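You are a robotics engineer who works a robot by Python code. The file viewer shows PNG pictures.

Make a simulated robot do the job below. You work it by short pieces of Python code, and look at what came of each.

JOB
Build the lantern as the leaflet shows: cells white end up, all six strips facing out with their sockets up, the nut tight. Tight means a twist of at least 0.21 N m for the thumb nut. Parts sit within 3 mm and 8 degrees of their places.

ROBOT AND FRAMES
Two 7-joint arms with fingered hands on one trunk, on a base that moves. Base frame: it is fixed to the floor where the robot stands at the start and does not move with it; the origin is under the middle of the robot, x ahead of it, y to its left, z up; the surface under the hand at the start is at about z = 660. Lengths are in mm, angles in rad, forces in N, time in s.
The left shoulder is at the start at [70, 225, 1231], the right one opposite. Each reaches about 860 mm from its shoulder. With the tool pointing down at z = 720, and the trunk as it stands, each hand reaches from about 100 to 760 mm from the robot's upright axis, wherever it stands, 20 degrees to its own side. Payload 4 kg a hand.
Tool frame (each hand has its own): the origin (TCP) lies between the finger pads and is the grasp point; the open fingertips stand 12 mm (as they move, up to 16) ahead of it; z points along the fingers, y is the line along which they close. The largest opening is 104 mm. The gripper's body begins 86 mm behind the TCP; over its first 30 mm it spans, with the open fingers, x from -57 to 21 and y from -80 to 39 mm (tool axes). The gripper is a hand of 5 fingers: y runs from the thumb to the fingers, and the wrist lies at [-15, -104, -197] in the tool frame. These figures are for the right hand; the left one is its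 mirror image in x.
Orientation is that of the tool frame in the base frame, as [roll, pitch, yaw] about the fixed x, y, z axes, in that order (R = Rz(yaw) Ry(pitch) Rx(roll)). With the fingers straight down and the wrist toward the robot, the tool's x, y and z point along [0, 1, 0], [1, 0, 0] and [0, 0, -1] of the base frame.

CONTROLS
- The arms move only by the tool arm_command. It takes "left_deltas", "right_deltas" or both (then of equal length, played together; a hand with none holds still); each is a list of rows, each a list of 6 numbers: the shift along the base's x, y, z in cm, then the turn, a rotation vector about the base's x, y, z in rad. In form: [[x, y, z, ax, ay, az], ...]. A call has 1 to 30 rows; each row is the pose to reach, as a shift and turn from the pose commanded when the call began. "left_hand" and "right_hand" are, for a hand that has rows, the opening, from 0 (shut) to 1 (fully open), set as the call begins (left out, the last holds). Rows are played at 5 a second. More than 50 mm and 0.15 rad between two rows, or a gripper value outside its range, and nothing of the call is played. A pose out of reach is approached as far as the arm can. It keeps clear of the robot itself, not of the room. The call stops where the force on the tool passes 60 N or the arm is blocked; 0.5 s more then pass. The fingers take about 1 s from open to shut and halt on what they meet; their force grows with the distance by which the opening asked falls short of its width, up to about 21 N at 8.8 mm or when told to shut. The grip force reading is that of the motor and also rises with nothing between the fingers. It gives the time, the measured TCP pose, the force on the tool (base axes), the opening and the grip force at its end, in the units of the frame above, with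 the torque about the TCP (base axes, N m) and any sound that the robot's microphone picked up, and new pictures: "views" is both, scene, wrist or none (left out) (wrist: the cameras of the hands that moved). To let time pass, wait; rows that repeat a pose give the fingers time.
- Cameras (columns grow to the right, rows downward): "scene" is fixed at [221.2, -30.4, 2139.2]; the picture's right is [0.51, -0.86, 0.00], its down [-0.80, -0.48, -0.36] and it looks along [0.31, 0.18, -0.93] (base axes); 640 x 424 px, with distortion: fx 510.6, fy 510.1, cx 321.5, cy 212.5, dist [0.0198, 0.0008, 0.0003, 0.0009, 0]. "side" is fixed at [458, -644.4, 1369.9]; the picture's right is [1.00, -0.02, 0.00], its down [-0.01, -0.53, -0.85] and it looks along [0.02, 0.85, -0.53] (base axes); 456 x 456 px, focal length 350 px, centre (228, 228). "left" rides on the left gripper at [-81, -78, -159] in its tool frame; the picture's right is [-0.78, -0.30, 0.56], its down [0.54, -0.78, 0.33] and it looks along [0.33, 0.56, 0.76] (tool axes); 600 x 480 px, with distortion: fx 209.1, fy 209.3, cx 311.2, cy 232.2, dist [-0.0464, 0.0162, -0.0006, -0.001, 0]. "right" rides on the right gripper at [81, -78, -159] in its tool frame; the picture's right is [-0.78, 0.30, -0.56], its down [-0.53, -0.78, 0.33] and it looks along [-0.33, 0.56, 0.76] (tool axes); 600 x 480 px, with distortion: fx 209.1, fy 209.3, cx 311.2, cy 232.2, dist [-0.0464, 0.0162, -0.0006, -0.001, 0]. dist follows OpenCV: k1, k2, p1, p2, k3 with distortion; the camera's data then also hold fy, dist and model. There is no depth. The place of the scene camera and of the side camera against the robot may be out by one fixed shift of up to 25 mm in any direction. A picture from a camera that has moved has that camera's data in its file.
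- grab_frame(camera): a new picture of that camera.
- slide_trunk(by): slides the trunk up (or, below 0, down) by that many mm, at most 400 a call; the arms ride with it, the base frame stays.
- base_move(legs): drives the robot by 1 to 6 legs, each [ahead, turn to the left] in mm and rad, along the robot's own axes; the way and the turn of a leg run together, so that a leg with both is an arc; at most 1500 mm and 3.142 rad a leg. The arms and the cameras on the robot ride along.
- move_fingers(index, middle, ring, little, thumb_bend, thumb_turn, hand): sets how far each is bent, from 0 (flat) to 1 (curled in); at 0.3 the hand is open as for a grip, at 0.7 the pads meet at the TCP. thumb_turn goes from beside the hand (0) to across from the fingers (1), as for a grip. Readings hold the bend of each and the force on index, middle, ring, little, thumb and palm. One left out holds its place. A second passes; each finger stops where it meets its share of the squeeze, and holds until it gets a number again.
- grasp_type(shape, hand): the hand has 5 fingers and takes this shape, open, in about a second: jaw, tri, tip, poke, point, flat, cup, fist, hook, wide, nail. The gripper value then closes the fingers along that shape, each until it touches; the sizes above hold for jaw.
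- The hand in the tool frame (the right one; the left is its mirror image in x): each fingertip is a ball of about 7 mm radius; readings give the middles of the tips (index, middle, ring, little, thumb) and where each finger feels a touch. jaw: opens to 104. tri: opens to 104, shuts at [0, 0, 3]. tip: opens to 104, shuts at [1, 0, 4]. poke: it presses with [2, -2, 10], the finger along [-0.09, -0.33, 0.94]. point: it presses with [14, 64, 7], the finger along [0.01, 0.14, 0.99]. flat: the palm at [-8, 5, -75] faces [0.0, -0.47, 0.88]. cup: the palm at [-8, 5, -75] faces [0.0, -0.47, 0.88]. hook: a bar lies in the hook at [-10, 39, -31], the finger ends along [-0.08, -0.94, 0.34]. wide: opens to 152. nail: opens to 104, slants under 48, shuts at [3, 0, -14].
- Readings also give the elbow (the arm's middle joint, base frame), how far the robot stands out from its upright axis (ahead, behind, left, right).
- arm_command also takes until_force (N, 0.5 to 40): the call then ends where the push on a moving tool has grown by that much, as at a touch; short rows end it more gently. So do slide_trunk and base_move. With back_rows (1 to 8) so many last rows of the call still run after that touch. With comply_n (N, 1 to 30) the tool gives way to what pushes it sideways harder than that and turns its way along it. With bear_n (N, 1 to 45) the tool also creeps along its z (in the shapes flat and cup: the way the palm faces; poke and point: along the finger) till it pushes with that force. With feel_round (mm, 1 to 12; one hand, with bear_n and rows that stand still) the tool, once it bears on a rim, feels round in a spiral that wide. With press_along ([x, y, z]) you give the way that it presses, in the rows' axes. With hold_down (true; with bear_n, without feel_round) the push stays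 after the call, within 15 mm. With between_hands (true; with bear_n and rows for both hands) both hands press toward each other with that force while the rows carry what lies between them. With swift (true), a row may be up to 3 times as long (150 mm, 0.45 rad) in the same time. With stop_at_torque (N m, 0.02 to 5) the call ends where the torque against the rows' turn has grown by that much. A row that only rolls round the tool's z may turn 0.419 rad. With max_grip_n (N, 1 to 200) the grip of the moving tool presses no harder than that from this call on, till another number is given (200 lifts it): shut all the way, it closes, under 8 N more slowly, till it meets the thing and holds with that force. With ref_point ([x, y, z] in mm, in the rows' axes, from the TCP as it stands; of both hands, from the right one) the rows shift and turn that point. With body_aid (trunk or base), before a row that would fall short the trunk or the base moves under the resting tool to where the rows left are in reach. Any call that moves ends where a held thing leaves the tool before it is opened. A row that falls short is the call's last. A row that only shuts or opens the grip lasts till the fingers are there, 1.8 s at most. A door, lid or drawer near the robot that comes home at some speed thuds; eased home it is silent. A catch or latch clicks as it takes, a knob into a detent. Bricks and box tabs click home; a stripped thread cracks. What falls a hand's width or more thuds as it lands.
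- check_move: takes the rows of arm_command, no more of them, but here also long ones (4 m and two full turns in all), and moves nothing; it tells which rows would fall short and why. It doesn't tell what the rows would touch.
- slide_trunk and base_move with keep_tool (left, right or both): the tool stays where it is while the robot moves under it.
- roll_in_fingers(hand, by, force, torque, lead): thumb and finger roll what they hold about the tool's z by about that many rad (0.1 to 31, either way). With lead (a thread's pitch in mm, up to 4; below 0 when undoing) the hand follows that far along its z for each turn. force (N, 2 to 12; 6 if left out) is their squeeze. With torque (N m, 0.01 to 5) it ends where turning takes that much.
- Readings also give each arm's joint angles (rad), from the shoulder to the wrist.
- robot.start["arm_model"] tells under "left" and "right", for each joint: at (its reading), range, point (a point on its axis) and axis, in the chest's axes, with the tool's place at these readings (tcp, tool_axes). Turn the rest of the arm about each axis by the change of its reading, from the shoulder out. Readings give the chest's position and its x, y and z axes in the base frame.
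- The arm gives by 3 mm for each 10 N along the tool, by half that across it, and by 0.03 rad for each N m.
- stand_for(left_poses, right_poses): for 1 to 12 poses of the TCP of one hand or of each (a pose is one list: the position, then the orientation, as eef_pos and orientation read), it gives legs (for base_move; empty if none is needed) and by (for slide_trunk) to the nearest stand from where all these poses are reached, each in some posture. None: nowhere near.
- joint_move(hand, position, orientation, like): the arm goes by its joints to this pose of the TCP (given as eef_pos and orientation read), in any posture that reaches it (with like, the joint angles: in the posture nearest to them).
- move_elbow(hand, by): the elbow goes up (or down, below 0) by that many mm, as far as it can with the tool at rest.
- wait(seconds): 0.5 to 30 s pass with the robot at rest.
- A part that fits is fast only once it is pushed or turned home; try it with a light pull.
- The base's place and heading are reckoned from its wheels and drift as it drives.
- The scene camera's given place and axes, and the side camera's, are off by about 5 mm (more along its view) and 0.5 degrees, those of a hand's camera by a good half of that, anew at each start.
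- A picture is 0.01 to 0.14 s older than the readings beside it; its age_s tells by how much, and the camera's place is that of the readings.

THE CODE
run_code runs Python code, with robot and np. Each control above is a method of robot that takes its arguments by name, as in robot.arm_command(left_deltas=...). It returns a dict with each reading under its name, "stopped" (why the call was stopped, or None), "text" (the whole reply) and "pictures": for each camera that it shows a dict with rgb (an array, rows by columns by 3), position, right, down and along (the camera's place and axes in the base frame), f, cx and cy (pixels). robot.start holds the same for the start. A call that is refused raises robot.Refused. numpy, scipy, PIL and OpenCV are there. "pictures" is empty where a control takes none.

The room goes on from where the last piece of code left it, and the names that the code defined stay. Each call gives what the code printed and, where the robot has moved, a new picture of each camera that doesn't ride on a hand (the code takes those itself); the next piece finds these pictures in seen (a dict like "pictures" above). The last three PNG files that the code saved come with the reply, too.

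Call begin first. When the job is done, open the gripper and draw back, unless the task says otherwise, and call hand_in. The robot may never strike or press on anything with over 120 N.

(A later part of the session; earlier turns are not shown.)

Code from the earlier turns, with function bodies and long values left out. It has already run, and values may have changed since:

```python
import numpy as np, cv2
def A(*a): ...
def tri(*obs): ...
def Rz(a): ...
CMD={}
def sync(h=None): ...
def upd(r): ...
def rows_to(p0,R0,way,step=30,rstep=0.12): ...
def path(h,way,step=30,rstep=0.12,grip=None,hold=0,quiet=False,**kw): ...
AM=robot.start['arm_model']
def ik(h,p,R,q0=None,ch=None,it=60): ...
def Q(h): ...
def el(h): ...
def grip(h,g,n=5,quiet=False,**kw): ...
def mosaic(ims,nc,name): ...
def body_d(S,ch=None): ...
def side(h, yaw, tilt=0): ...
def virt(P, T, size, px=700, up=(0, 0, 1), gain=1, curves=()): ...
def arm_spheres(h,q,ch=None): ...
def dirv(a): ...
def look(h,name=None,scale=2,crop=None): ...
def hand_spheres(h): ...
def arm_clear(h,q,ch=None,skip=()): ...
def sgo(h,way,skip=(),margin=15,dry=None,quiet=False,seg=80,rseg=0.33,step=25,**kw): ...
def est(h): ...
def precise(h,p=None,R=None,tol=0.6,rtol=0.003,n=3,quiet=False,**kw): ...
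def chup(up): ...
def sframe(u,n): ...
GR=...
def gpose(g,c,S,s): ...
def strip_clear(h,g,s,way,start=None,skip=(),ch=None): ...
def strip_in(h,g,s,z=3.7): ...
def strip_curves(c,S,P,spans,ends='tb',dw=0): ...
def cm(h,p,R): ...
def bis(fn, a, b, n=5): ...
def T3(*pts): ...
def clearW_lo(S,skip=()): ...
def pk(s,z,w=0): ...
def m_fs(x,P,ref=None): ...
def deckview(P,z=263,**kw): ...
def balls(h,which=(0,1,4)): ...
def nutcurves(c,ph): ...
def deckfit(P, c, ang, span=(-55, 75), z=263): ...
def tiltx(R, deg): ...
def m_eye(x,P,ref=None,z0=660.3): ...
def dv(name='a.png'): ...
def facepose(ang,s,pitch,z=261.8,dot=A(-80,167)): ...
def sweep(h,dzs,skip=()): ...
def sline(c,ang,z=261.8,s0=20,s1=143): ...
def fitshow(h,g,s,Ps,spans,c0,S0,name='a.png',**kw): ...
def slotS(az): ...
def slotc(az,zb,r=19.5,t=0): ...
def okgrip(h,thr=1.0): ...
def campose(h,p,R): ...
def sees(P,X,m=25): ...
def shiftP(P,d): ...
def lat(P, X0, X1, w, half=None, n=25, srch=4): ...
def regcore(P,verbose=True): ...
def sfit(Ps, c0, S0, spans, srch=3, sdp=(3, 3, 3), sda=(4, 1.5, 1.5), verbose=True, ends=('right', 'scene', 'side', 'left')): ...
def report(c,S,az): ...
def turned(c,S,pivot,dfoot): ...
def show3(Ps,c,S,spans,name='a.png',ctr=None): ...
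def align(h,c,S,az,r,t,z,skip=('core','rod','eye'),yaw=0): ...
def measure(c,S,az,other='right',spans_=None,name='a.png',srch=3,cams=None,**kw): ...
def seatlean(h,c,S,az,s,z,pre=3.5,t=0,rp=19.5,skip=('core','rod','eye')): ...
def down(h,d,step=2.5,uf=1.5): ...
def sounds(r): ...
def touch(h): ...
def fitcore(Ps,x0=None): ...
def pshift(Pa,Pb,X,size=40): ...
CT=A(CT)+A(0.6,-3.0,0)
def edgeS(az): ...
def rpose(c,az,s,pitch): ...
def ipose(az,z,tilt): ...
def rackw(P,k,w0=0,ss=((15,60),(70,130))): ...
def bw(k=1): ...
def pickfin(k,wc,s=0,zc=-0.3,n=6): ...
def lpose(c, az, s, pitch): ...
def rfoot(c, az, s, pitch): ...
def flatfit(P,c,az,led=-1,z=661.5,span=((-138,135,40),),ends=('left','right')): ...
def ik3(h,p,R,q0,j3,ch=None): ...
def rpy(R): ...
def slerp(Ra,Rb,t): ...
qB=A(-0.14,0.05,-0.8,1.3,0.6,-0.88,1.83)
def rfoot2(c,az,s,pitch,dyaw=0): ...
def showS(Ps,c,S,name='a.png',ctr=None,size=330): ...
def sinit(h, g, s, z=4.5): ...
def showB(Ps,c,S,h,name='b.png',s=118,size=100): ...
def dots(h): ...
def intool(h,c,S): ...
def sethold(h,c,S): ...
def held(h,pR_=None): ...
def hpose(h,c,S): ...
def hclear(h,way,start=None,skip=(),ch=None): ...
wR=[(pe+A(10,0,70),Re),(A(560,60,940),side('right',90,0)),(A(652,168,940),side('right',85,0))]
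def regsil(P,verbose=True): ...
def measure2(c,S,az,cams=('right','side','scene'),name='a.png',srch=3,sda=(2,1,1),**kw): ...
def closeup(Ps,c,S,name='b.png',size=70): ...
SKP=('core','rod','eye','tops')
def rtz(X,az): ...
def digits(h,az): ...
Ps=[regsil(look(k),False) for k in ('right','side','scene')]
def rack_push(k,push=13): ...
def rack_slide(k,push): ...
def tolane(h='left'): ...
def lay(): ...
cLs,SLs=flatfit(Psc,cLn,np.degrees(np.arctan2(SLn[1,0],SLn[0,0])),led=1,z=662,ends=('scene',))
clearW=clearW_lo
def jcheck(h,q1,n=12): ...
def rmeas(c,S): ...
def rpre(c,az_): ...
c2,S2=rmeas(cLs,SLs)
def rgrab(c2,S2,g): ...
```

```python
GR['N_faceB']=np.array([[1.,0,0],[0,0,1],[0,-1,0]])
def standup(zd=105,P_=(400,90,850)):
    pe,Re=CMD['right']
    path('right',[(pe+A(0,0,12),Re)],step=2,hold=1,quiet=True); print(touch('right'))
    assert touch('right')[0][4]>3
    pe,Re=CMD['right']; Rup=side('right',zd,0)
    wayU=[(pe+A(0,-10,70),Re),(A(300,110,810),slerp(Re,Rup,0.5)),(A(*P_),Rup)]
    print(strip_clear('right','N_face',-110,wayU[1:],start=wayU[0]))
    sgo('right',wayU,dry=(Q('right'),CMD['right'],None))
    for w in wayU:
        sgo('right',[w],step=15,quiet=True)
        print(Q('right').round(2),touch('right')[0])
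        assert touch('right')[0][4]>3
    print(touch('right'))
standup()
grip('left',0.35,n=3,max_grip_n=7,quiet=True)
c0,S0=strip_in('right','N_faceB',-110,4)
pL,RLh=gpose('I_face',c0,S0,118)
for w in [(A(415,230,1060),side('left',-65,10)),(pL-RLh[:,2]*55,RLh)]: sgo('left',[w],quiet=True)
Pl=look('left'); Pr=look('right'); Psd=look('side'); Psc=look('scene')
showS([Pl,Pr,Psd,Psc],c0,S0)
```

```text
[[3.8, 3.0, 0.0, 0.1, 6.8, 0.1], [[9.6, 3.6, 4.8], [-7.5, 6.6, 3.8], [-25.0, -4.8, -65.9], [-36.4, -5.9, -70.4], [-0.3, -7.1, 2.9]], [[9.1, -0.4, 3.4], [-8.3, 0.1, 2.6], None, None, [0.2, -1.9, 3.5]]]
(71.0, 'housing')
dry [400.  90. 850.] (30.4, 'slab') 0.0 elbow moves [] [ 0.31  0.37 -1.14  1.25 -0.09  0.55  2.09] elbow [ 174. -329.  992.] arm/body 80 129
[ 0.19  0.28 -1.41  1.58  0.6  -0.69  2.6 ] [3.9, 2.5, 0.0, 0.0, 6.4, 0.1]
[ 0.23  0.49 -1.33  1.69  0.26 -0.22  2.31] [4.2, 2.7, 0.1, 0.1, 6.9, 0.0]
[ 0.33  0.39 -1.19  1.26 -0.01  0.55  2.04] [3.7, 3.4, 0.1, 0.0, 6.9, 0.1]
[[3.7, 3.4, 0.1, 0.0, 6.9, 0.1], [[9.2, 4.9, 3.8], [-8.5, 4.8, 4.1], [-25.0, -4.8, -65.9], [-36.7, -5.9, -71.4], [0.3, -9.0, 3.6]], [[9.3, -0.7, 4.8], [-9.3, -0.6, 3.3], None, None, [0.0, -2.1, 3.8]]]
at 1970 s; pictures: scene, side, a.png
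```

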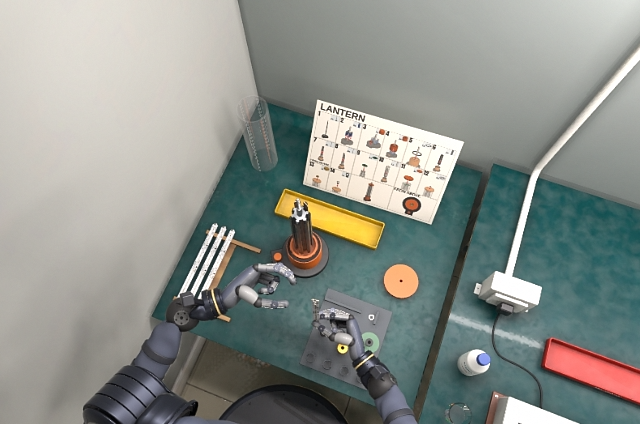

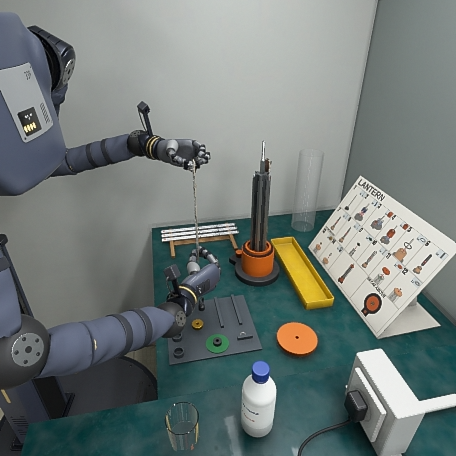

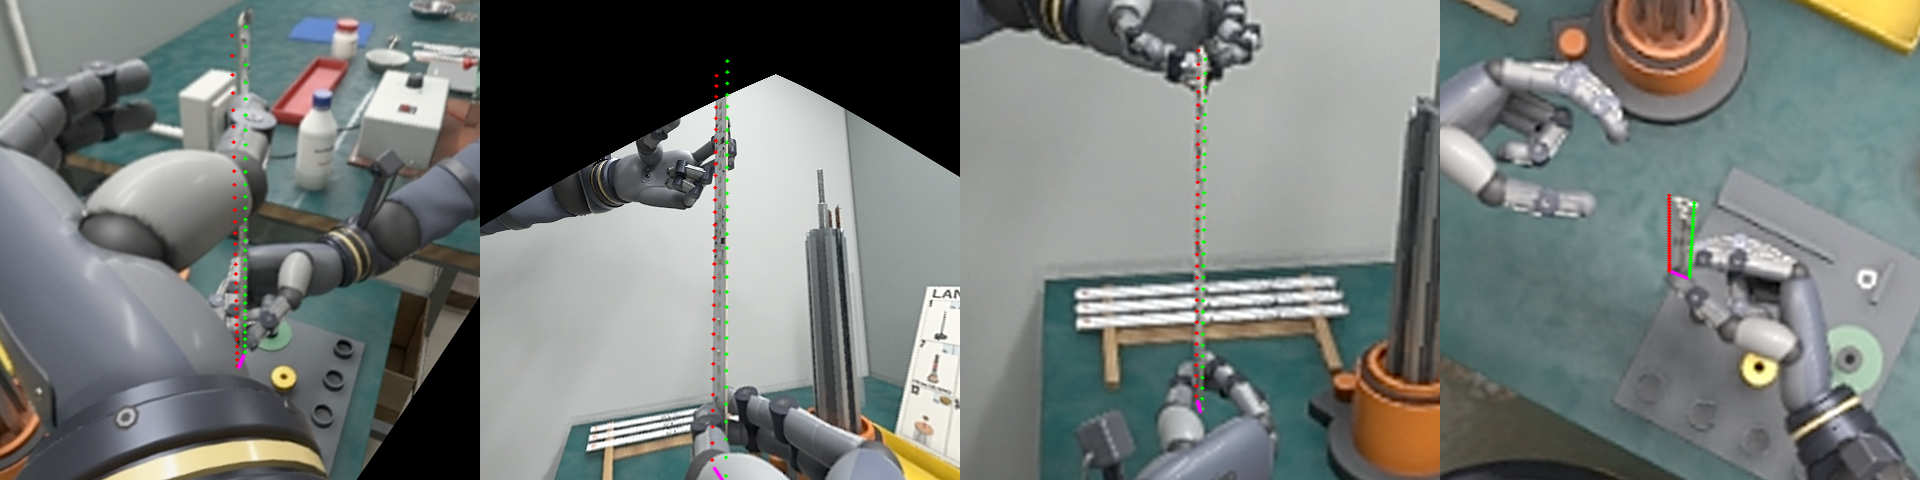

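```python
V=[virt(p_,c0,330,px=480) for p_ in (Pl,Psd,Psc)]
top=tri((V[0],(245,11)),(V[1],(239,50)),(V[2],(245,200))); print(top); top=top[0]
pe,Re=est('right'); piv=pe+Re[:,2]*3.8
print(np.linalg.norm(top-piv))
S1=sframe(top-piv,S0[:,2]); c1=piv+S1[:,0]*110
spH={'right':((-95,60,40),),'left':((100,135,14),),'side':((-70,110,30),),'scene':((-60,130,30),)}
cS,SS=sfit([Pl,Pr,Psd,Psc],c1,S1,spH,srch=2.5,sdp=(0.1,2,2),sda=(3,1.5,1.5),ends=())
print(cS.round(1),SS.round(3), (cS+SS[:,0]*143).round(1))
showS([Pl,Pr,Psd,Psc],cS,SS,'b.png',ctr=cS+SS[:,0]*110,size=100)
```

```text
(array([ 398.321,   88.833, 1101.704]), array([1.6, 1.9, 1.2]))
251.55869178248312
fit [ 0.   -4.83  2.89 -1.74  0.54  1.19 -4.09  0.02 -0.45  0.06] n 202 med px 0.22
[396.8  89.1 960.1] [[ 0.008 -0.227 -0.974]
 [ 0.005  0.974 -0.227]
 [ 1.    -0.003  0.008]] [ 397.9   89.8 1103.1]
at 1970 s; pictures: b.png
```

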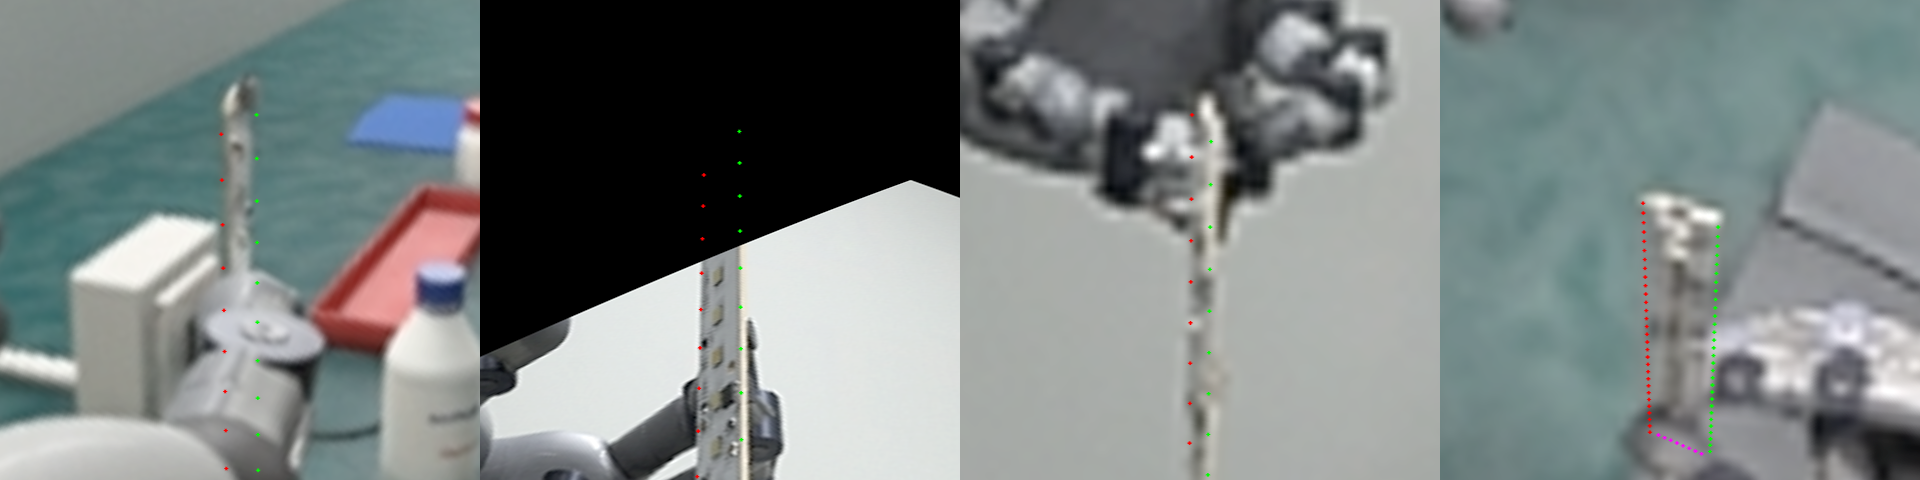

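```python
top=A(398.2,89.4,1102.2); SS=sframe(top-piv+A(0,1.5,0),SS[:,2]); cS=top-SS[:,0]*143
pL,RLh=gpose('I_face',cS,SS,119)
pL=pL+RLh[:,1]*0.8
sgo('left',[(pL-RLh[:,2]*30,RLh)],quiet=True)
precise('left',pL,RLh,tol=0.6,step=8)
Pl=look('left'); Pr=look('right'); Psd=look('side'); Psc=look('scene')
intool('left',cS,SS)
showB([Pl,Pr,Psd,Psc],cS,SS,'left')
```

```text
precise left 2 [ 398.1   93.2 1078.2] err [-0.69  0.26  0.74] [-0.1  -0.11 -0.18]
left s 119.7 strip in tool [ 0.  -0.2  3.9] u [-1.     0.002  0.002] n [-0.002 -1.     0.003]
at 1974 s; pictures: scene, side, b.png
```

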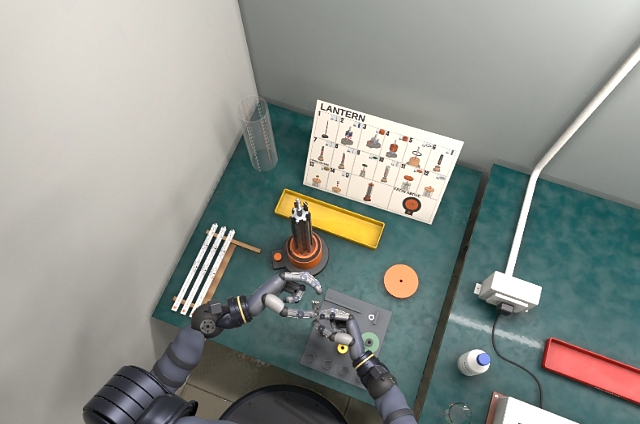

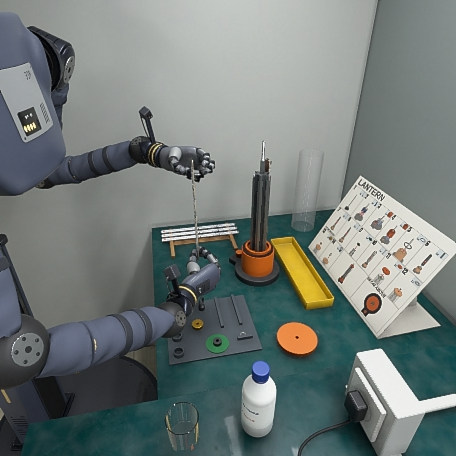

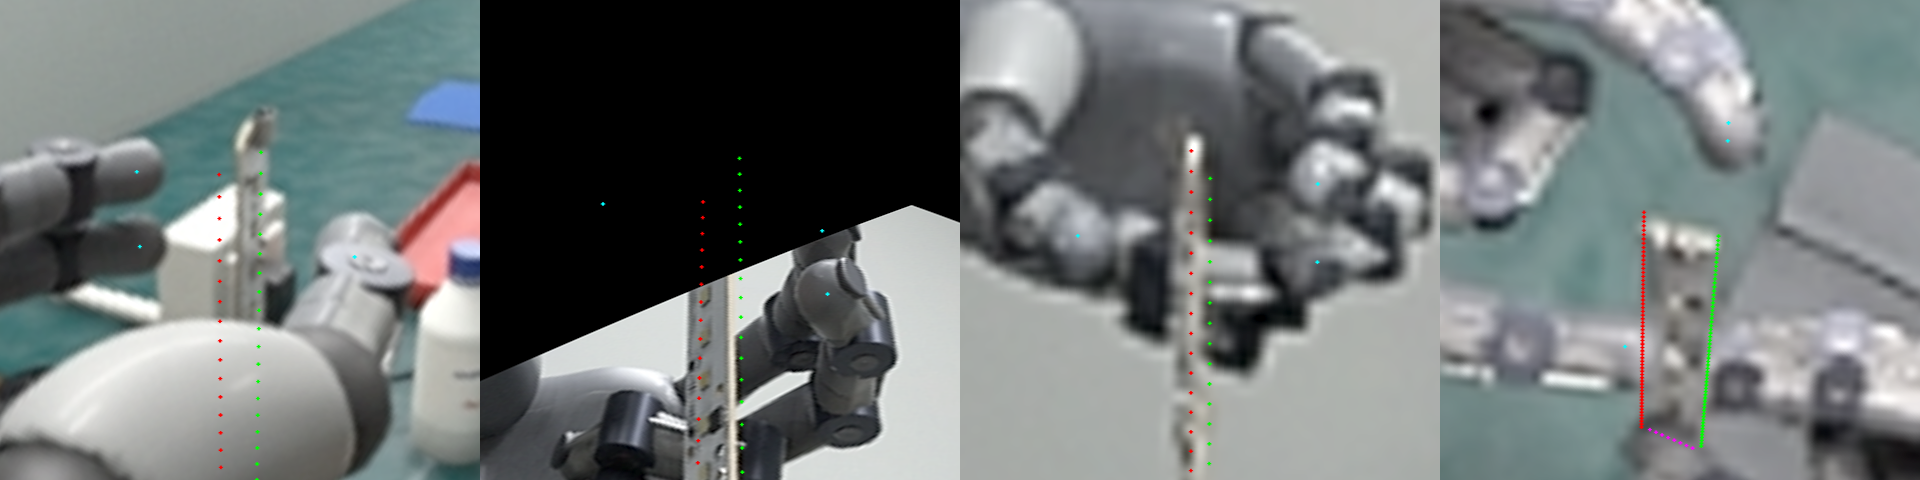

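```python
pe,Re=CMD['left']; path('left',[(pe-Re[:,1]*2.0,Re)],step=2,hold=1,quiet=True)
grip('left',0.12,n=4,max_grip_n=7,quiet=True)
grip('left',0.0,n=8,max_grip_n=7); print(touch('left')); print(touch('right'))
Pl=look('left'); Pr=look('right'); Psd=look('side'); Psc=look('scene')
showB([Pl,Pr,Psd,Psc],cS,SS,'left')
```

```text
L t=1979 p [395.7, 93.1, 1078.0] F [-0.2, -0.3, -0.3] T [-0.02, 0.0, -0.01] gap 0.1 grip 6.9 ff [2.4, 4.1, 0.0, 0.1, 6.4, 0.0]  
[[2.4, 4.1, 0.0, 0.1, 6.4, 0.0], [[-8.7, 5.8, 4.1], [8.4, 6.9, 4.1], [25.2, -5.5, -65.1], [36.8, -6.1, -70.6], [0.1, -6.7, 2.8]], [[-7.2, 0.5, 3.9], [7.9, 1.6, 3.9], None, None, [0.2, -0.9, 2.9]]]
[[3.7, 2.9, 0.0, 0.0, 6.5, 0.0], [[9.2, 4.9, 3.8], [-8.5, 4.8, 4.1], [-25.0, -4.8, -65.9], [-36.7, -5.9, -71.4], [0.3, -9.0, 3.6]], [[8.8, -0.1, 4.5], [-9.4, -0.4, 4.9], None, None, [-0.6, -2.2, 2.9]]]
at 1979 s; pictures: scene, side, b.png
```

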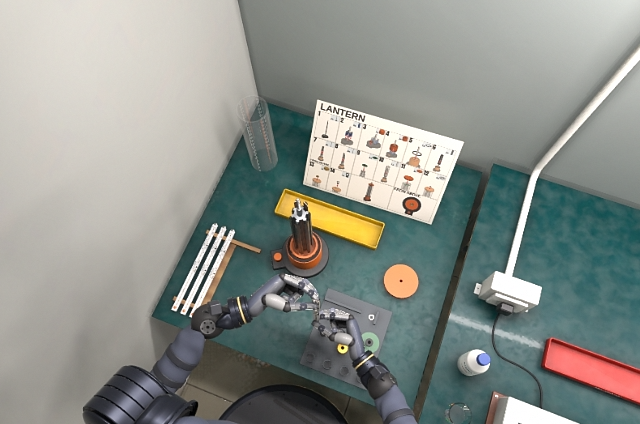

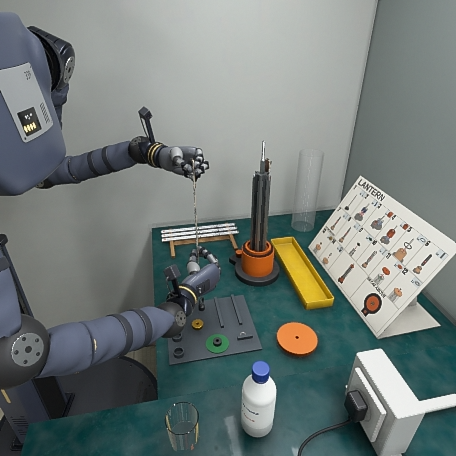

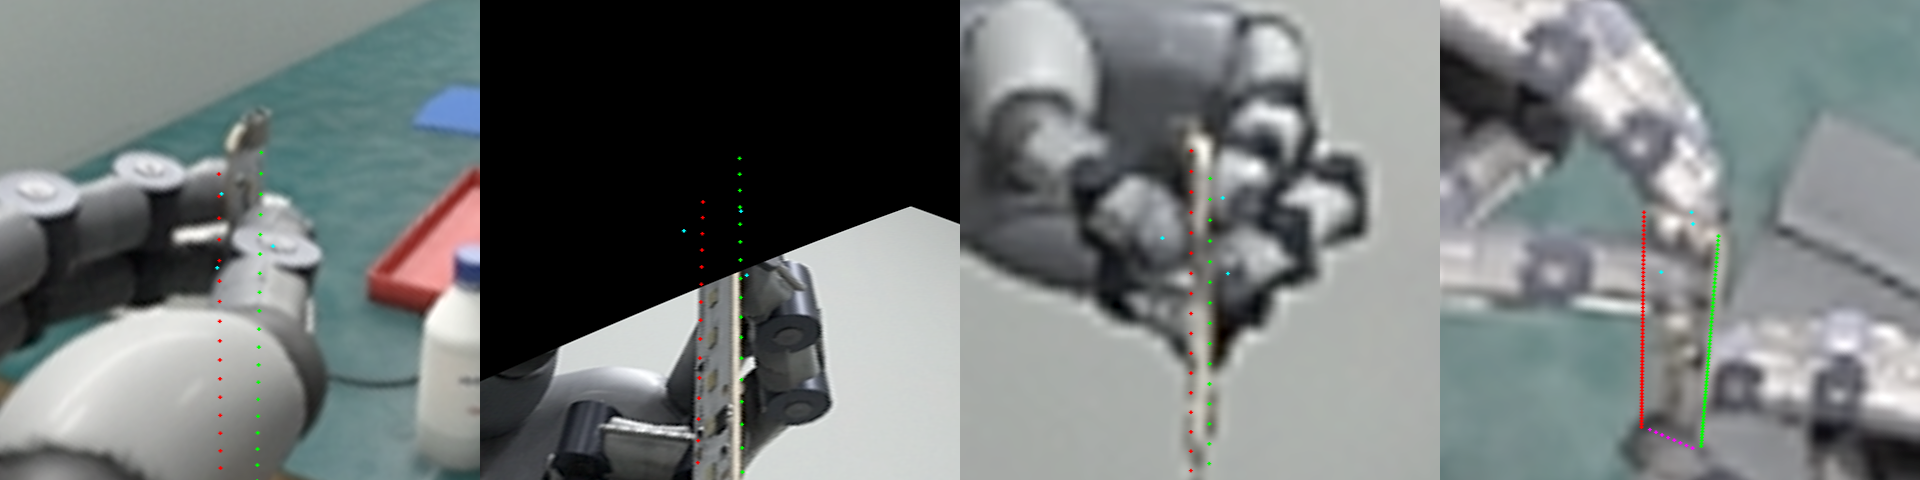

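```python
r=grip('right',0.1,n=4,quiet=True); print(touch('left'),sounds(r))
assert touch('left')[0][4]>3
r=grip('right',0.35,n=4,quiet=True)
pe,Re=CMD['right']
sgo('right',[(pe-Re[:,2]*60+A(0,0,10),Re)],step=15,quiet=True)
print(touch('left'))
Pl=look('left'); Pr=look('right'); Psd=look('side'); Psc=look('scene')
c0,S0=strip_in('left','I_face',119.5,5)
showS([Pl,Pr,Psd,Psc],c0,S0)
az=284.3
sethold('left',c0,S0)
pI,RI=hpose('left',slotc(az,1022,r=42),slotS(az)); pD,_=hpose('left',slotc(az,1058-119.5-141.7),slotS(az)); print(pI,pD)
wI=[hpose('left',A(450,140,1165),slotS(225)),hpose('left',A(540,160,1165),slotS(265)),(pI,RI)]
res2=sgo('left',wI,dry=(Q('left'),CMD['left'],None))
print(hclear('left',wI,skip=('tops',)))
res3=sgo('left',[(pD,RI)],dry=res2[:3],skip=SKP)
```

```text
[[2.5, 4.2, 0.0, 0.0, 6.8, 0.0], [[-8.1, 7.0, 3.8], [8.4, 6.9, 4.1], [25.2, -5.5, -65.1], [36.8, -6.1, -70.6], [-0.3, -5.6, 3.3]], [[-9.6, 0.6, 3.8], [8.2, 1.0, 4.4], None, None, [-0.3, -1.1, 2.2]]] []
[[2.9, 3.3, 0.0, 0.0, 6.2, 0.1], [[-8.1, 7.0, 3.8], [8.7, 6.4, 4.4], [25.2, -5.5, -65.1], [36.8, -6.1, -70.6], [-0.5, -7.0, 3.6]], [[-8.8, 0.0, 3.8], [9.3, 0.7, 2.3], None, None, [-0.2, -1.1, 2.4]]]
[ 577.329  199.466 1283.2  ] [ 571.771  221.269 1058.   ]
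dry [ 577.  199. 1283.] (78.6, 'column') 0.286 elbow moves [24, 24, -6, -15] [ 0.65 -0.01 -0.59  1.98 -1.23 -1.74  2.23] elbow [ 282.  211. 1037.] arm/body 159 111
(17.1, 'core')
dry [ 572.  221. 1058.] (120.4, 'arm') 0 elbow moves [-7] [ 0.21  0.07 -0.57  1.73 -1.37 -1.5   2.84] elbow [155. 239. 971.] arm/body 135 51
at 1985 s; pictures: scene, side, a.png
```

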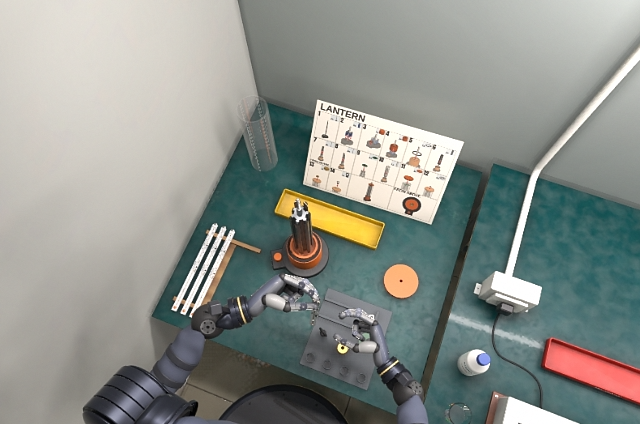

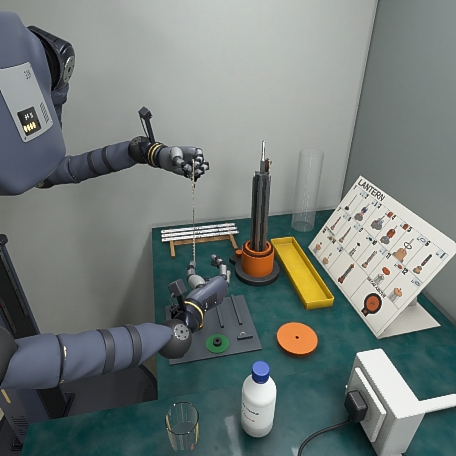

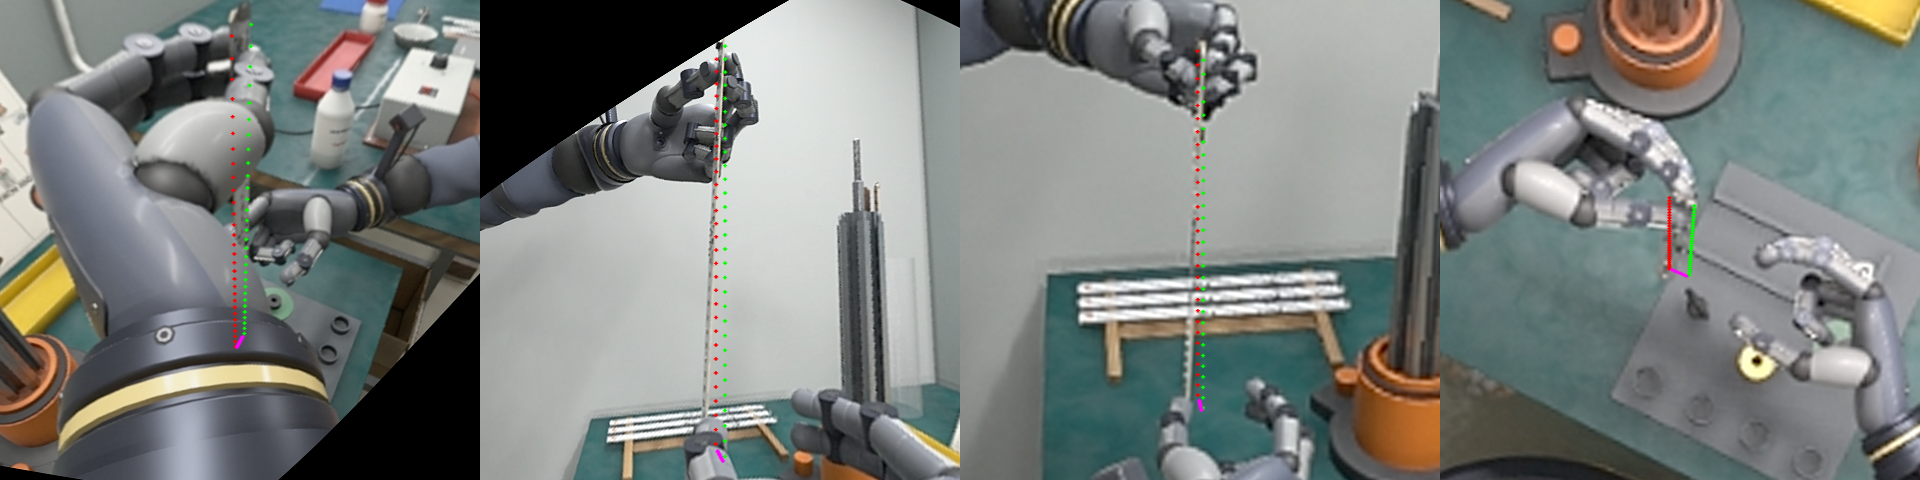

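```python
V=[virt(p_,c0,330,px=480) for p_ in (Pr,Psd,Psc)]
pe,Re=est('left'); piv=pe+Re[:,2]*5
c0,S0=turned(c0,S0,piv,-Re[:,1]*10)
S0=Rz(-6)@S0
cS,SS=sfit([Pr,Psd,Psc],c0,S0,{'right':((-110,80,40),),'side':((-110,80,30),),'scene':((-138,0,30),)},srch=3,sdp=(0.1,2,2),sda=(2,1.5,1.5),ends=())
intool('left',cS,SS); showS([Pl,Pr,Psd,Psc],cS,SS)
sethold('left',cS,SS)
pI,RI=hpose('left',slotc(az,1022,r=42),slotS(az)); pD,_=hpose('left',slotc(az,1058-119.5-141.7),slotS(az)); print(pI,pD,np.degrees(np.arctan2(RI[1,2],RI[0,2])))
p0,R0=CMD['left']
for up in (0,60,120):
    ch=chup(up); print('up',up)
    for wI in ([hpose('left',A(480,150,1165),slotS(200)),hpose('left',A(560,170,1165),slotS(240)),(pI,RI)],
               [hpose('left',A(470,170,1060+up),slotS(230)),hpose('left',A(500,190,1165),slotS(265)),hpose('left',A(560,180,1165),slotS(280)),(pI,RI)]):
        res2=sgo('left',wI,dry=(Q('left'),(p0+A(0,0,up),R0),ch))
        res3=sgo('left',[(pD,RI)],dry=res2[:3],skip=SKP)
```

```text
fit [  0.     5.35   0.32   3.77   0.07  -1.59 -11.36   0.22  -3.25] n 190 med px 0.22
left s 119.4 strip in tool [ 0.2 -0.1  7.4] u [-0.999  0.036  0.032] n [-0.038 -0.999 -0.039]
[ 575.098  198.682 1283.076] [ 569.541  220.485 1057.876] 16.521909400778874
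up 0
dry [ 575.  199. 1283.] (112.1, 'column') 0.048 elbow moves [-8, -5, -4, -4] [ 0.49 -0.27 -0.4   1.95 -1.49 -1.42  2.19] elbow [ 236.  129. 1020.] arm/body 134 46
dry [ 570.  220. 1058.] (108.9, 'arm') 0 elbow moves [] [ 0.15 -0.07 -0.44  1.69 -1.56 -1.37  2.86] elbow [136. 194. 967.] arm/body 121 8
dry [ 575.  199. 1283.] (81.2, 'rod') 0.121 elbow moves [24, 25, 9, -34] [ 0.59 -0.09 -0.54  1.95 -1.36 -1.63  2.22] elbow [ 265.  185. 1026.] arm/body 150 85
dry [ 570.  220. 1058.] (108.9, 'arm') 0 elbow moves [] [ 0.23  0.08 -0.59  1.69 -1.42 -1.55  2.87] elbow [161. 239. 972.] arm/body 136 52
up 60
dry [ 575.  199. 1283.] (95.5, 'column') 0.002 elbow moves [-4, -13] [ 0.32 -0.33 -0.35  1.91 -1.6  -1.27  2.36] elbow [ 185.  111. 1062.] arm/body 118 -4
dry [ 570.  220. 1058.] (97.5, 'arm') 0.252 elbow moves [-4] [ 0.1   0.08 -0.56  1.55 -1.44 -1.49  2.94] elbow [ 120.  241. 1023.] arm/body 127 48
dry [ 575.  199. 1283.] (82.2, 'column') 0.099 elbow moves [24, 25, 9] [ 0.42 -0.11 -0.51  1.91 -1.44 -1.52  2.37] elbow [ 220.  178. 1059.] arm/body 138 41
dry [ 570.  220. 1058.] (94.4, 'column') 0.247 elbow moves [] [ 0.01 -0.13 -0.29  1.55 -1.7  -1.26  2.94] elbow [  94.  178. 1023.] arm/body 94 -3
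up 120
dry [ 575.  199. 1283.] (50.8, 'column') 0.0 elbow moves [-9, -18, -17, -4] [ 0.26 -0.2  -0.42  1.84 -1.57 -1.35  2.54] elbow [ 169.  151. 1103.] arm/body 121 -11
dry [ 570.  220. 1058.] (86.3, 'column') 0.524 elbow moves [-6] [ 0.05  0.21 -0.66  1.46 -1.31 -1.6   2.94] elbow [ 102.  283. 1086.] arm/body 133 77
dry [ 575.  199. 1283.] (80.7, 'lwall') 0.095 elbow moves [24, 25, 25, 10] [ 0.39  0.03 -0.63  1.84 -1.37 -1.64  2.57] elbow [ 211.  224. 1111.] arm/body 144 62
dry [ 570.  220. 1058.] (86.3, 'column') 0.524 elbow moves [-6] [ 0.05  0.21 -0.66  1.46 -1.31 -1.6   2.94] elbow [ 102.  283. 1086.] arm/body 133 77
at 1985 s; pictures: a.png
```

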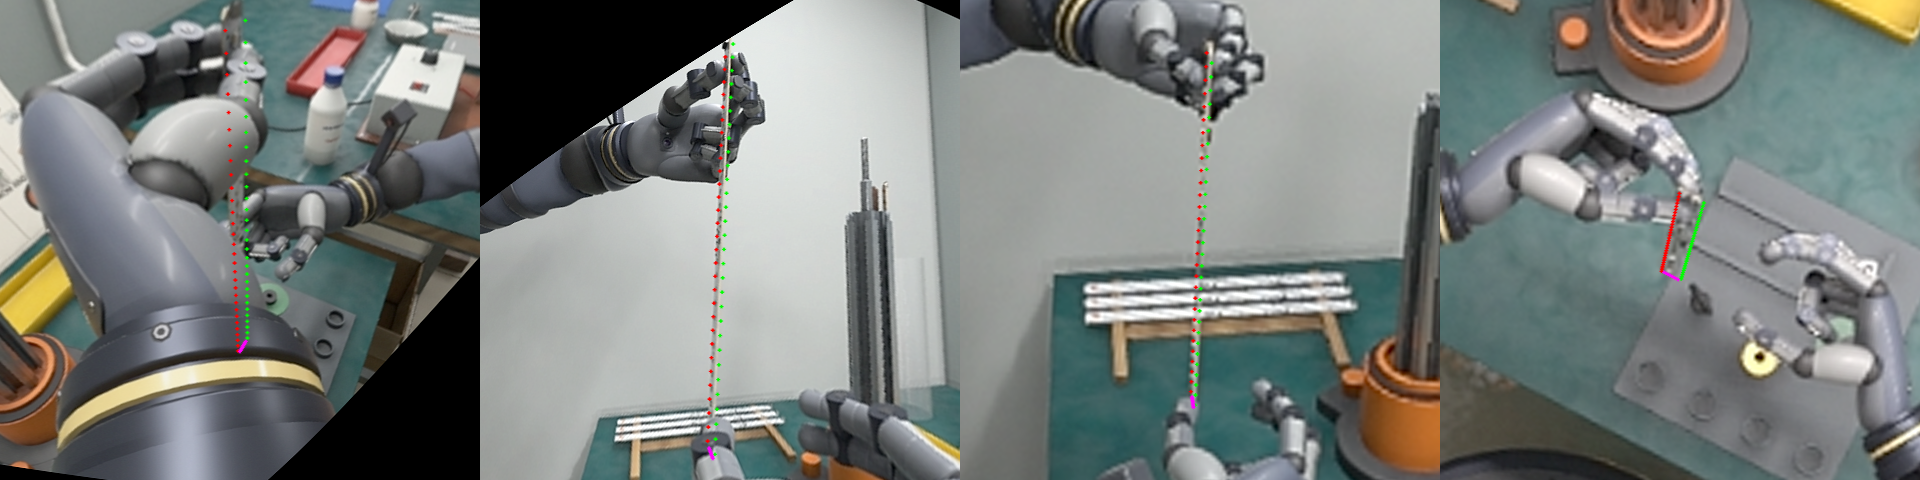

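```python
cS,SS=turned(*strip_in('left','I_face',119.5,5),piv,-Re[:,1]*10); SS=Rz(5)@SS
sethold('left',cS,SS); intool('left',cS,SS)
pI,RI=hpose('left',slotc(az,1022,r=42),slotS(az)); pD,_=hpose('left',slotc(az,1058-119.5-141.7),slotS(az)); print(pI,pD,np.degrees(np.arctan2(RI[1,2],RI[0,2])))
print(np.array(AM['left']['range']).T)
def trace(h,way,q=None,st=None,ch=None,skip=()):
    q=Q(h) if q is None else q; st=st or CMD[h]
    for pp,RR in rows_to(*st,way,45,0.2):
        q,e=ik(h,pp,RR,q,ch); print(pp.round(),'zd %.0f'%np.degrees(np.arctan2(RR[1,2],RR[0,2])),q.round(2),'%.3f'%e,np.round(arm_clear(h,q,ch,skip)))
    return q
wI=[hpose('left',A(480,150,1165),slotS(200)),hpose('left',A(560,170,1165),slotS(240)),(pI,RI),(pD,RI)]
q_=trace('left',wI)
```

```text
left s 119.5 strip in tool [-0.   0.1  4.6] u [-0.999  0.039 -0.003] n [-0.039 -0.995  0.087]
[ 577.639  199.896 1283.216] [ 572.081  221.699 1058.016] 9.303704583129292
[[-1.152 -0.401 -2.566  0.035 -2.862 -2.007 -3.002]
 [ 2.967  2.566  2.566  2.513  2.862  2.007  3.002]]
[ 410.  103. 1113.] zd -77 [-0.36  0.24  0.07  2.38  1.24 -0.7   0.73] 0.000 [116. 103.]
[ 424.  113. 1147.] zd -76 [-0.25  0.25  0.12  2.42  1.17 -0.78  0.89] 0.000 [123. 112.]
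[ 437.  124. 1181.] zd -76 [-0.14  0.28  0.15  2.44  1.12 -0.86  1.03] 0.000 [121. 122.]
[ 451.  134. 1216.] zd -76 [-0.01  0.31  0.18  2.44  1.1  -0.94  1.16] 0.000 [117. 132.]
[ 465.  144. 1250.] zd -75 [ 0.13  0.35  0.2   2.42  1.09 -1.02  1.26] 0.000 [112. 144.]
[ 479.  154. 1285.] zd -75 [ 0.26  0.39  0.21  2.38  1.1  -1.08  1.35] 0.000 [106. 161.]
[ 498.  159. 1285.] zd -65 [ 0.28  0.33  0.15  2.43  0.8  -1.09  1.47] 0.000 [126. 143.]
[ 517.  164. 1285.] zd -55 [ 0.3   0.24  0.07  2.45  0.49 -1.13  1.56] 0.002 [155. 117.]
[ 537.  168. 1285.] zd -45 [ 0.33  0.13 -0.02  2.45  0.17 -1.17  1.6 ] 0.000 [149.  87.]
[ 556.  173. 1285.] zd -35 [ 0.35  0.01 -0.11  2.41 -0.14 -1.18  1.64] 0.000 [143.  59.]
[ 562.  179. 1284.] zd -24 [ 0.35 -0.11 -0.19  2.38 -0.49 -1.17  1.69] 0.000 [134.  29.]
[ 567.  186. 1284.] zd -13 [ 0.35 -0.23 -0.25  2.3  -0.82 -1.15  1.77] 0.000 [127.  11.]
[ 572.  193. 1284.] zd -2 [ 0.37 -0.33 -0.29  2.19 -1.13 -1.15  1.89] 0.000 [122.  10.]
[ 578.  200. 1283.] zd 9 [ 0.43 -0.34 -0.32  2.05 -1.38 -1.25  2.05] 0.000 [126.  27.]
[ 577.  204. 1246.] zd 9 [ 0.34 -0.3  -0.33  2.04 -1.4  -1.23  2.16] 0.000 [122.   4.]
[ 576.  207. 1208.] zd 9 [ 0.26 -0.25 -0.34  2.02 -1.42 -1.2   2.27] 0.000 [119. -15.]
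[ 575.  211. 1171.] zd 9 [ 0.19 -0.21 -0.34  1.98 -1.44 -1.18  2.39] 0.000 [116. -23.]
[ 574.  214. 1133.] zd 9 [ 0.14 -0.18 -0.34  1.93 -1.47 -1.16  2.52] 0.000 [114. -19.]
[ 573.  218. 1096.] zd 9 [ 0.09 -0.14 -0.34  1.87 -1.5  -1.15  2.65] 0.000 [113. -10.]
[ 572.  222. 1058.] zd 9 [ 0.06 -0.11 -0.34  1.79 -1.53 -1.14  2.78] 0.000 [109.  -1.]
at 1985 s; pictures: none, as the robot has not moved
```

```python
for wI in ([hpose('left',A(520,120,1165),slotS(195)),hpose('left',A(640,120,1165),slotS(225)),hpose('left',A(630,140,1165),slotS(280)),(pI,RI)],
           [hpose('left',A(520,100,1100),slotS(195)),hpose('left',A(640,100,1130),slotS(235)),hpose('left',A(620,140,1165),slotS(280)),(pI,RI)]):
    res2=sgo('left',wI,dry=(Q('left'),CMD['left'],None))
    print(hclear('left',wI,skip=('tops',)))
    res3=sgo('left',[(pD,RI)],dry=res2[:3],skip=SKP)
print(cm('left',pI,RI)); print(cm('left',pD,RI))
X=np.array([A(CT)+A(0,0,-45),A(CT)+dirv(az)*35+A(0,0,0),A(CT)+dirv(az)*30+A(0,0,80),A(CT)+dirv(az+180)*30])
def viewsearch(az,X,xs=range(380,760,30),ys=(80,110,140,170,200,230,260),zs=(860,900,940),zds=(70,85,100,115,130,145),lim=(0,360),nmax=8,ch=None):
    out=[]; H=hand_spheres('right')
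    for zd in zds:
      for tl in (0,-15):
        R=side('right',zd,tl)
        for x in xs:
          for y in ys:
            for z in zs:
              p=A(x,y,z); Pc=campose('right',p,R); d=Pc['position']-A(CT); a_=np.degrees(np.arctan2(d[1],d[0]))%360
              if np.linalg.norm(d)>300 or not lim[0]<a_<lim[1] or not sees(Pc,X): continue
              if clearW(np.c_[H[:,:3]@R.T+p,H[:,3]])[0]<35: continue
              out.append((np.linalg.norm(d),a_,d[2],x,y,z,zd,tl))
    out.sort(); n=0
    for o in out:
        q,e=ik('right',A(*o[3:6]),side('right',o[6],o[7]),Q('right'),ch)
        if e<1e-3 and arm_clear('right',q,ch)[1]>35 and q[3]>0.4:
            print('   ',np.round(o).astype(int),q.round(2),np.round(arm_clear('right',q,ch))); n+=1
        if n>=nmax: break
viewsearch(az,X,lim=(200,245)); viewsearch(az,X,lim=(245,330))
```

```text
dry [ 578.  200. 1283.] (98.8, 'rod') 0.0 elbow moves [] [ 0.46 -0.28 -0.36  2.05 -1.35 -1.32  2.07] elbow [ 226.  127. 1015.] arm/body 131 36
(17.1, 'core')
dry [ 572.  222. 1058.] (117.4, 'column') 0 elbow moves [] [ 0.08 -0.06 -0.38  1.79 -1.49 -1.2   2.78] elbow [115. 199. 963.] arm/body 117 13
dry [ 578.  200. 1283.] (79.6, 'rod') 0.0 elbow moves [-6, -5] [ 0.46 -0.28 -0.36  2.05 -1.35 -1.32  2.07] elbow [ 226.  128. 1015.] arm/body 131 36
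(17.1, 'core')
dry [ 572.  222. 1058.] (117.5, 'column') 0 elbow moves [] [ 0.08 -0.06 -0.38  1.79 -1.49 -1.2   2.78] elbow [115. 199. 963.] arm/body 118 13
left hand would fall short: row 1 (row 1: joint 4 at its end (1 is at the shoulder); short by 187.0 mm and 0.96 rad; another posture of the arm reaches the last pose; with body_aid the robot looks for a place from which the rows are in reach)
left fingertips at the last pose, as now bent (base frame): [[580.0, 207.0, 1291.0], [580.0, 207.0, 1274.0], [514.0, 185.0, 1258.0], [509.0, 184.0, 1246.0], [581.0, 194.0, 1282.0]]
every row is in reach
left fingertips at the last pose, as now bent (base frame): [[575.0, 229.0, 1066.0], [575.0, 229.0, 1049.0], [508.0, 207.0, 1032.0], [503.0, 206.0, 1020.0], [576.0, 215.0, 1057.0]]
    [253 225  15 440 230 940 100   0] [ 0.31  0.04 -0.97  1.31 -0.76  0.21  2.6 ] [136.  45.]
    [254 238  15 440 200 940 115   0] [ 0.47  0.12 -1.04  1.21 -0.76  0.52  2.75] [145.  92.]
    [256 234  15 470 200 940 100   0] [ 0.36  0.09 -0.95  1.28 -0.74  0.28  2.64] [143.  65.]
    [256 239  15 530 170 940  85   0] [ 0.27  0.01 -0.75  1.27 -0.72  0.16  2.48] [133.  35.]
    [257 234 -25 470 200 900 100   0] [ 0.31  0.01 -0.85  1.11 -0.72  0.42  2.5 ] [135.  39.]
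    [263 241 -28 440 200 940 115 -15] [ 0.39 -0.02 -0.88  0.97 -0.59  0.79  2.59] [130.  47.]
    [267 243  15 500 170 940 100   0] [ 0.41  0.13 -0.91  1.24 -0.72  0.35  2.67] [138.  83.]
    [267 243 -25 500 170 900 100   0] [ 0.37  0.05 -0.83  1.06 -0.7   0.48  2.53] [136.  59.]
    [221 267  15 650 170 940  85   0] [ 0.63 -0.19 -0.56  0.62 -0.66  0.46  2.37] [147.  85.]
    [239 270  15 620 170 940 100   0] [ 0.74 -0.14 -0.75  0.49 -0.63  0.71  2.52] [133. 115.]
    [240 263  15 590 170 940 100   0] [ 0.63 -0.04 -0.81  0.77 -0.67  0.58  2.6 ] [128.  98.]
    [241 263 -25 590 170 900 100   0] [ 0.67 -0.15 -0.71  0.45 -0.62  0.76  2.4 ] [133.  96.]
    [242 245  15 560 170 940  85   0] [ 0.35 -0.03 -0.72  1.15 -0.71  0.22  2.48] [137.  39.]
    [244 258 -28 650 140 940  70 -15] [ 0.54 -0.34 -0.15  0.49 -0.45  0.7   1.93] [134.  56.]
    [251 268  15 650 140 940  85   0] [ 0.6  -0.1  -0.61  0.73 -0.66  0.44  2.45] [130.  86.]
    [254 261  15 620 140 940  85   0] [ 0.5  -0.04 -0.67  0.93 -0.67  0.35  2.49] [133.  71.]
at 1985 s; pictures: scene, side
```

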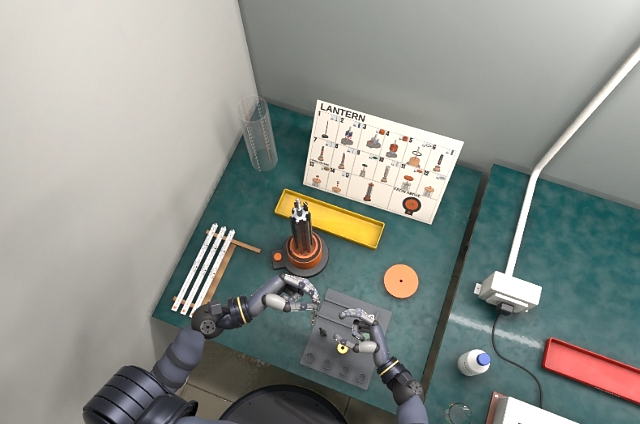

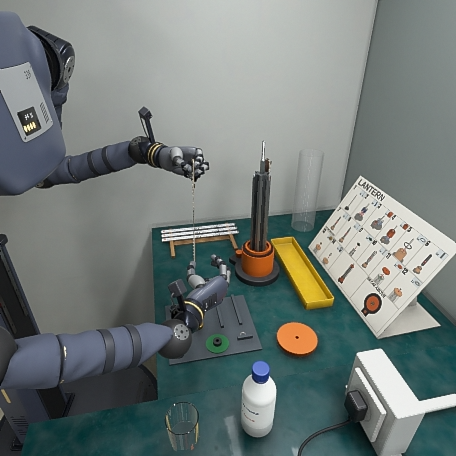

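```python
pe,Re=CMD['right']; sgo('right',[(A(430,-20,900),side('right',100,0))],quiet=True)
wI=[hpose('left',A(430,110,1100),slotS(195)),hpose('left',A(520,120,1165),slotS(195)),hpose('left',A(640,120,1165),slotS(225)),hpose('left',A(630,140,1165),slotS(280)),(pI,RI)]
for w in wI:
    sgo('left',[w],step=15,quiet=True); print(touch('left')[0],Q('left').round(2)); assert touch('left')[0][4]>3
wR=[(A(560,50,930),side('right',90,0)),(A(655,160,935),side('right',85,0))]
for w in wR: sgo('right',[w],quiet=True)
el('right'); el('left')
c0,S0=held('left'); report(c0,S0,az)
Ps=[regsil(look(k)) for k in ('right','side','scene')]
showS(Ps,c0,S0)
show3(Ps,c0,S0,{k:((-138,100,60),) for k in ('right','side','scene')},'b.png')
```

```text
Traceback (most recent call last):
  File "code377", line 4, in <module>
    sgo('left',[w],step=15,quiet=True); print(touch('left')[0],Q('left').round(2)); assert touch('left')[0][4]>3
    ~~~^^^^^^^^^^^^^^^^^^^^^^^^^^^^^^^
  File "code71", line 29, in sgo
    if res[3][0]<margin or res[4]>0.01: raise RuntimeError('DRY %s e=%.3f'%(res[3],res[4]))
                                        ^^^^^^^^^^^^^^^^^^^^^^^^^^^^^^^^^^^^^^^^^^^^^^^^^^^
RuntimeError: DRY (113.7, 'column') e=0.016
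at 1986 s; pictures: scene, side
```

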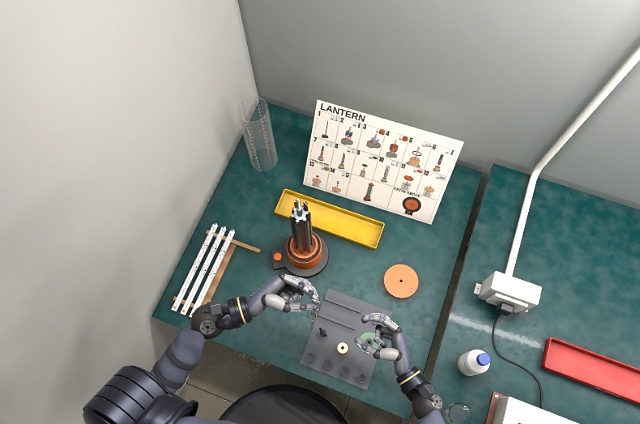

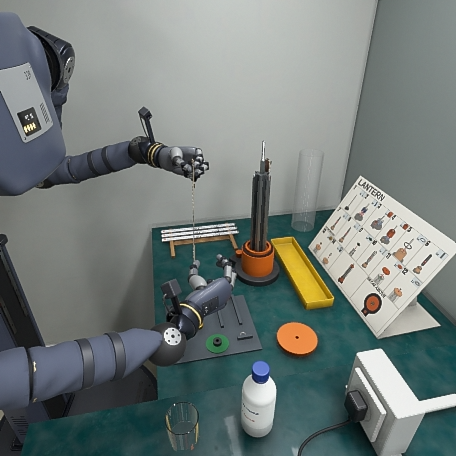

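```python
wI=wI[1:]
for w in wI:
    sgo('left',[w],step=15,quiet=True); print(touch('left')[0],Q('left').round(2)); assert touch('left')[0][4]>3
wR=[(A(560,50,930),side('right',90,0)),(A(655,160,935),side('right',85,0))]
for w in wR: sgo('right',[w],quiet=True)
el('right'); el('left')
c0,S0=held('left'); report(c0,S0,az)
Ps=[regsil(look(k)) for k in ('right','side','scene')]
showS(Ps,c0,S0)
show3(Ps,c0,S0,{k:((-138,100,60),) for k in ('right','side','scene')},'b.png')
```

```text
[3.2, 3.2, 0.0, 0.1, 6.4, 0.1] [ 0.4   0.35  0.08  2.22  1.11 -1.06  1.26]
[3.3, 3.0, 0.0, 0.0, 6.3, 0.0] [ 0.55  0.22 -0.21  2.07  0.19 -0.96  1.74]
[3.0, 3.1, 0.0, 0.0, 6.2, 0.1] [ 0.8   0.05 -0.75  1.83 -1.01 -1.76  2.36]
[3.0, 3.4, 0.0, 0.0, 6.4, 0.1] [ 0.65  0.08 -0.62  2.05 -1.12 -1.73  2.2 ]
  q [ 0.663 -0.145 -0.693  0.592 -0.419  0.459  2.271] elbow [281.2, -163.6, 1044.1] out [713.0, 270.0, 311.0, 308.0] chest z 1289.8 clear (np.float64(57.77112908027644), 'core')
  q [ 0.644  0.077 -0.616  2.049 -1.122 -1.724  2.21 ] elbow [280.1, 238.5, 1035.3] out [713.0, 270.0, 311.0, 308.0] chest z 1289.8 clear (np.float64(142.7812168333006), 'rod')
foot r 41.7 t -0.4 z 17.8 | lean out -0.10 side -0.06 deg, yaw 0.0
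right core silhouette off -1.72 hw 25.8 (25.7) g 156
side core silhouette off -0.67 hw 24.8 (24.9) g 108
at 2004 s; pictures: scene, side, a.png, b.png
```

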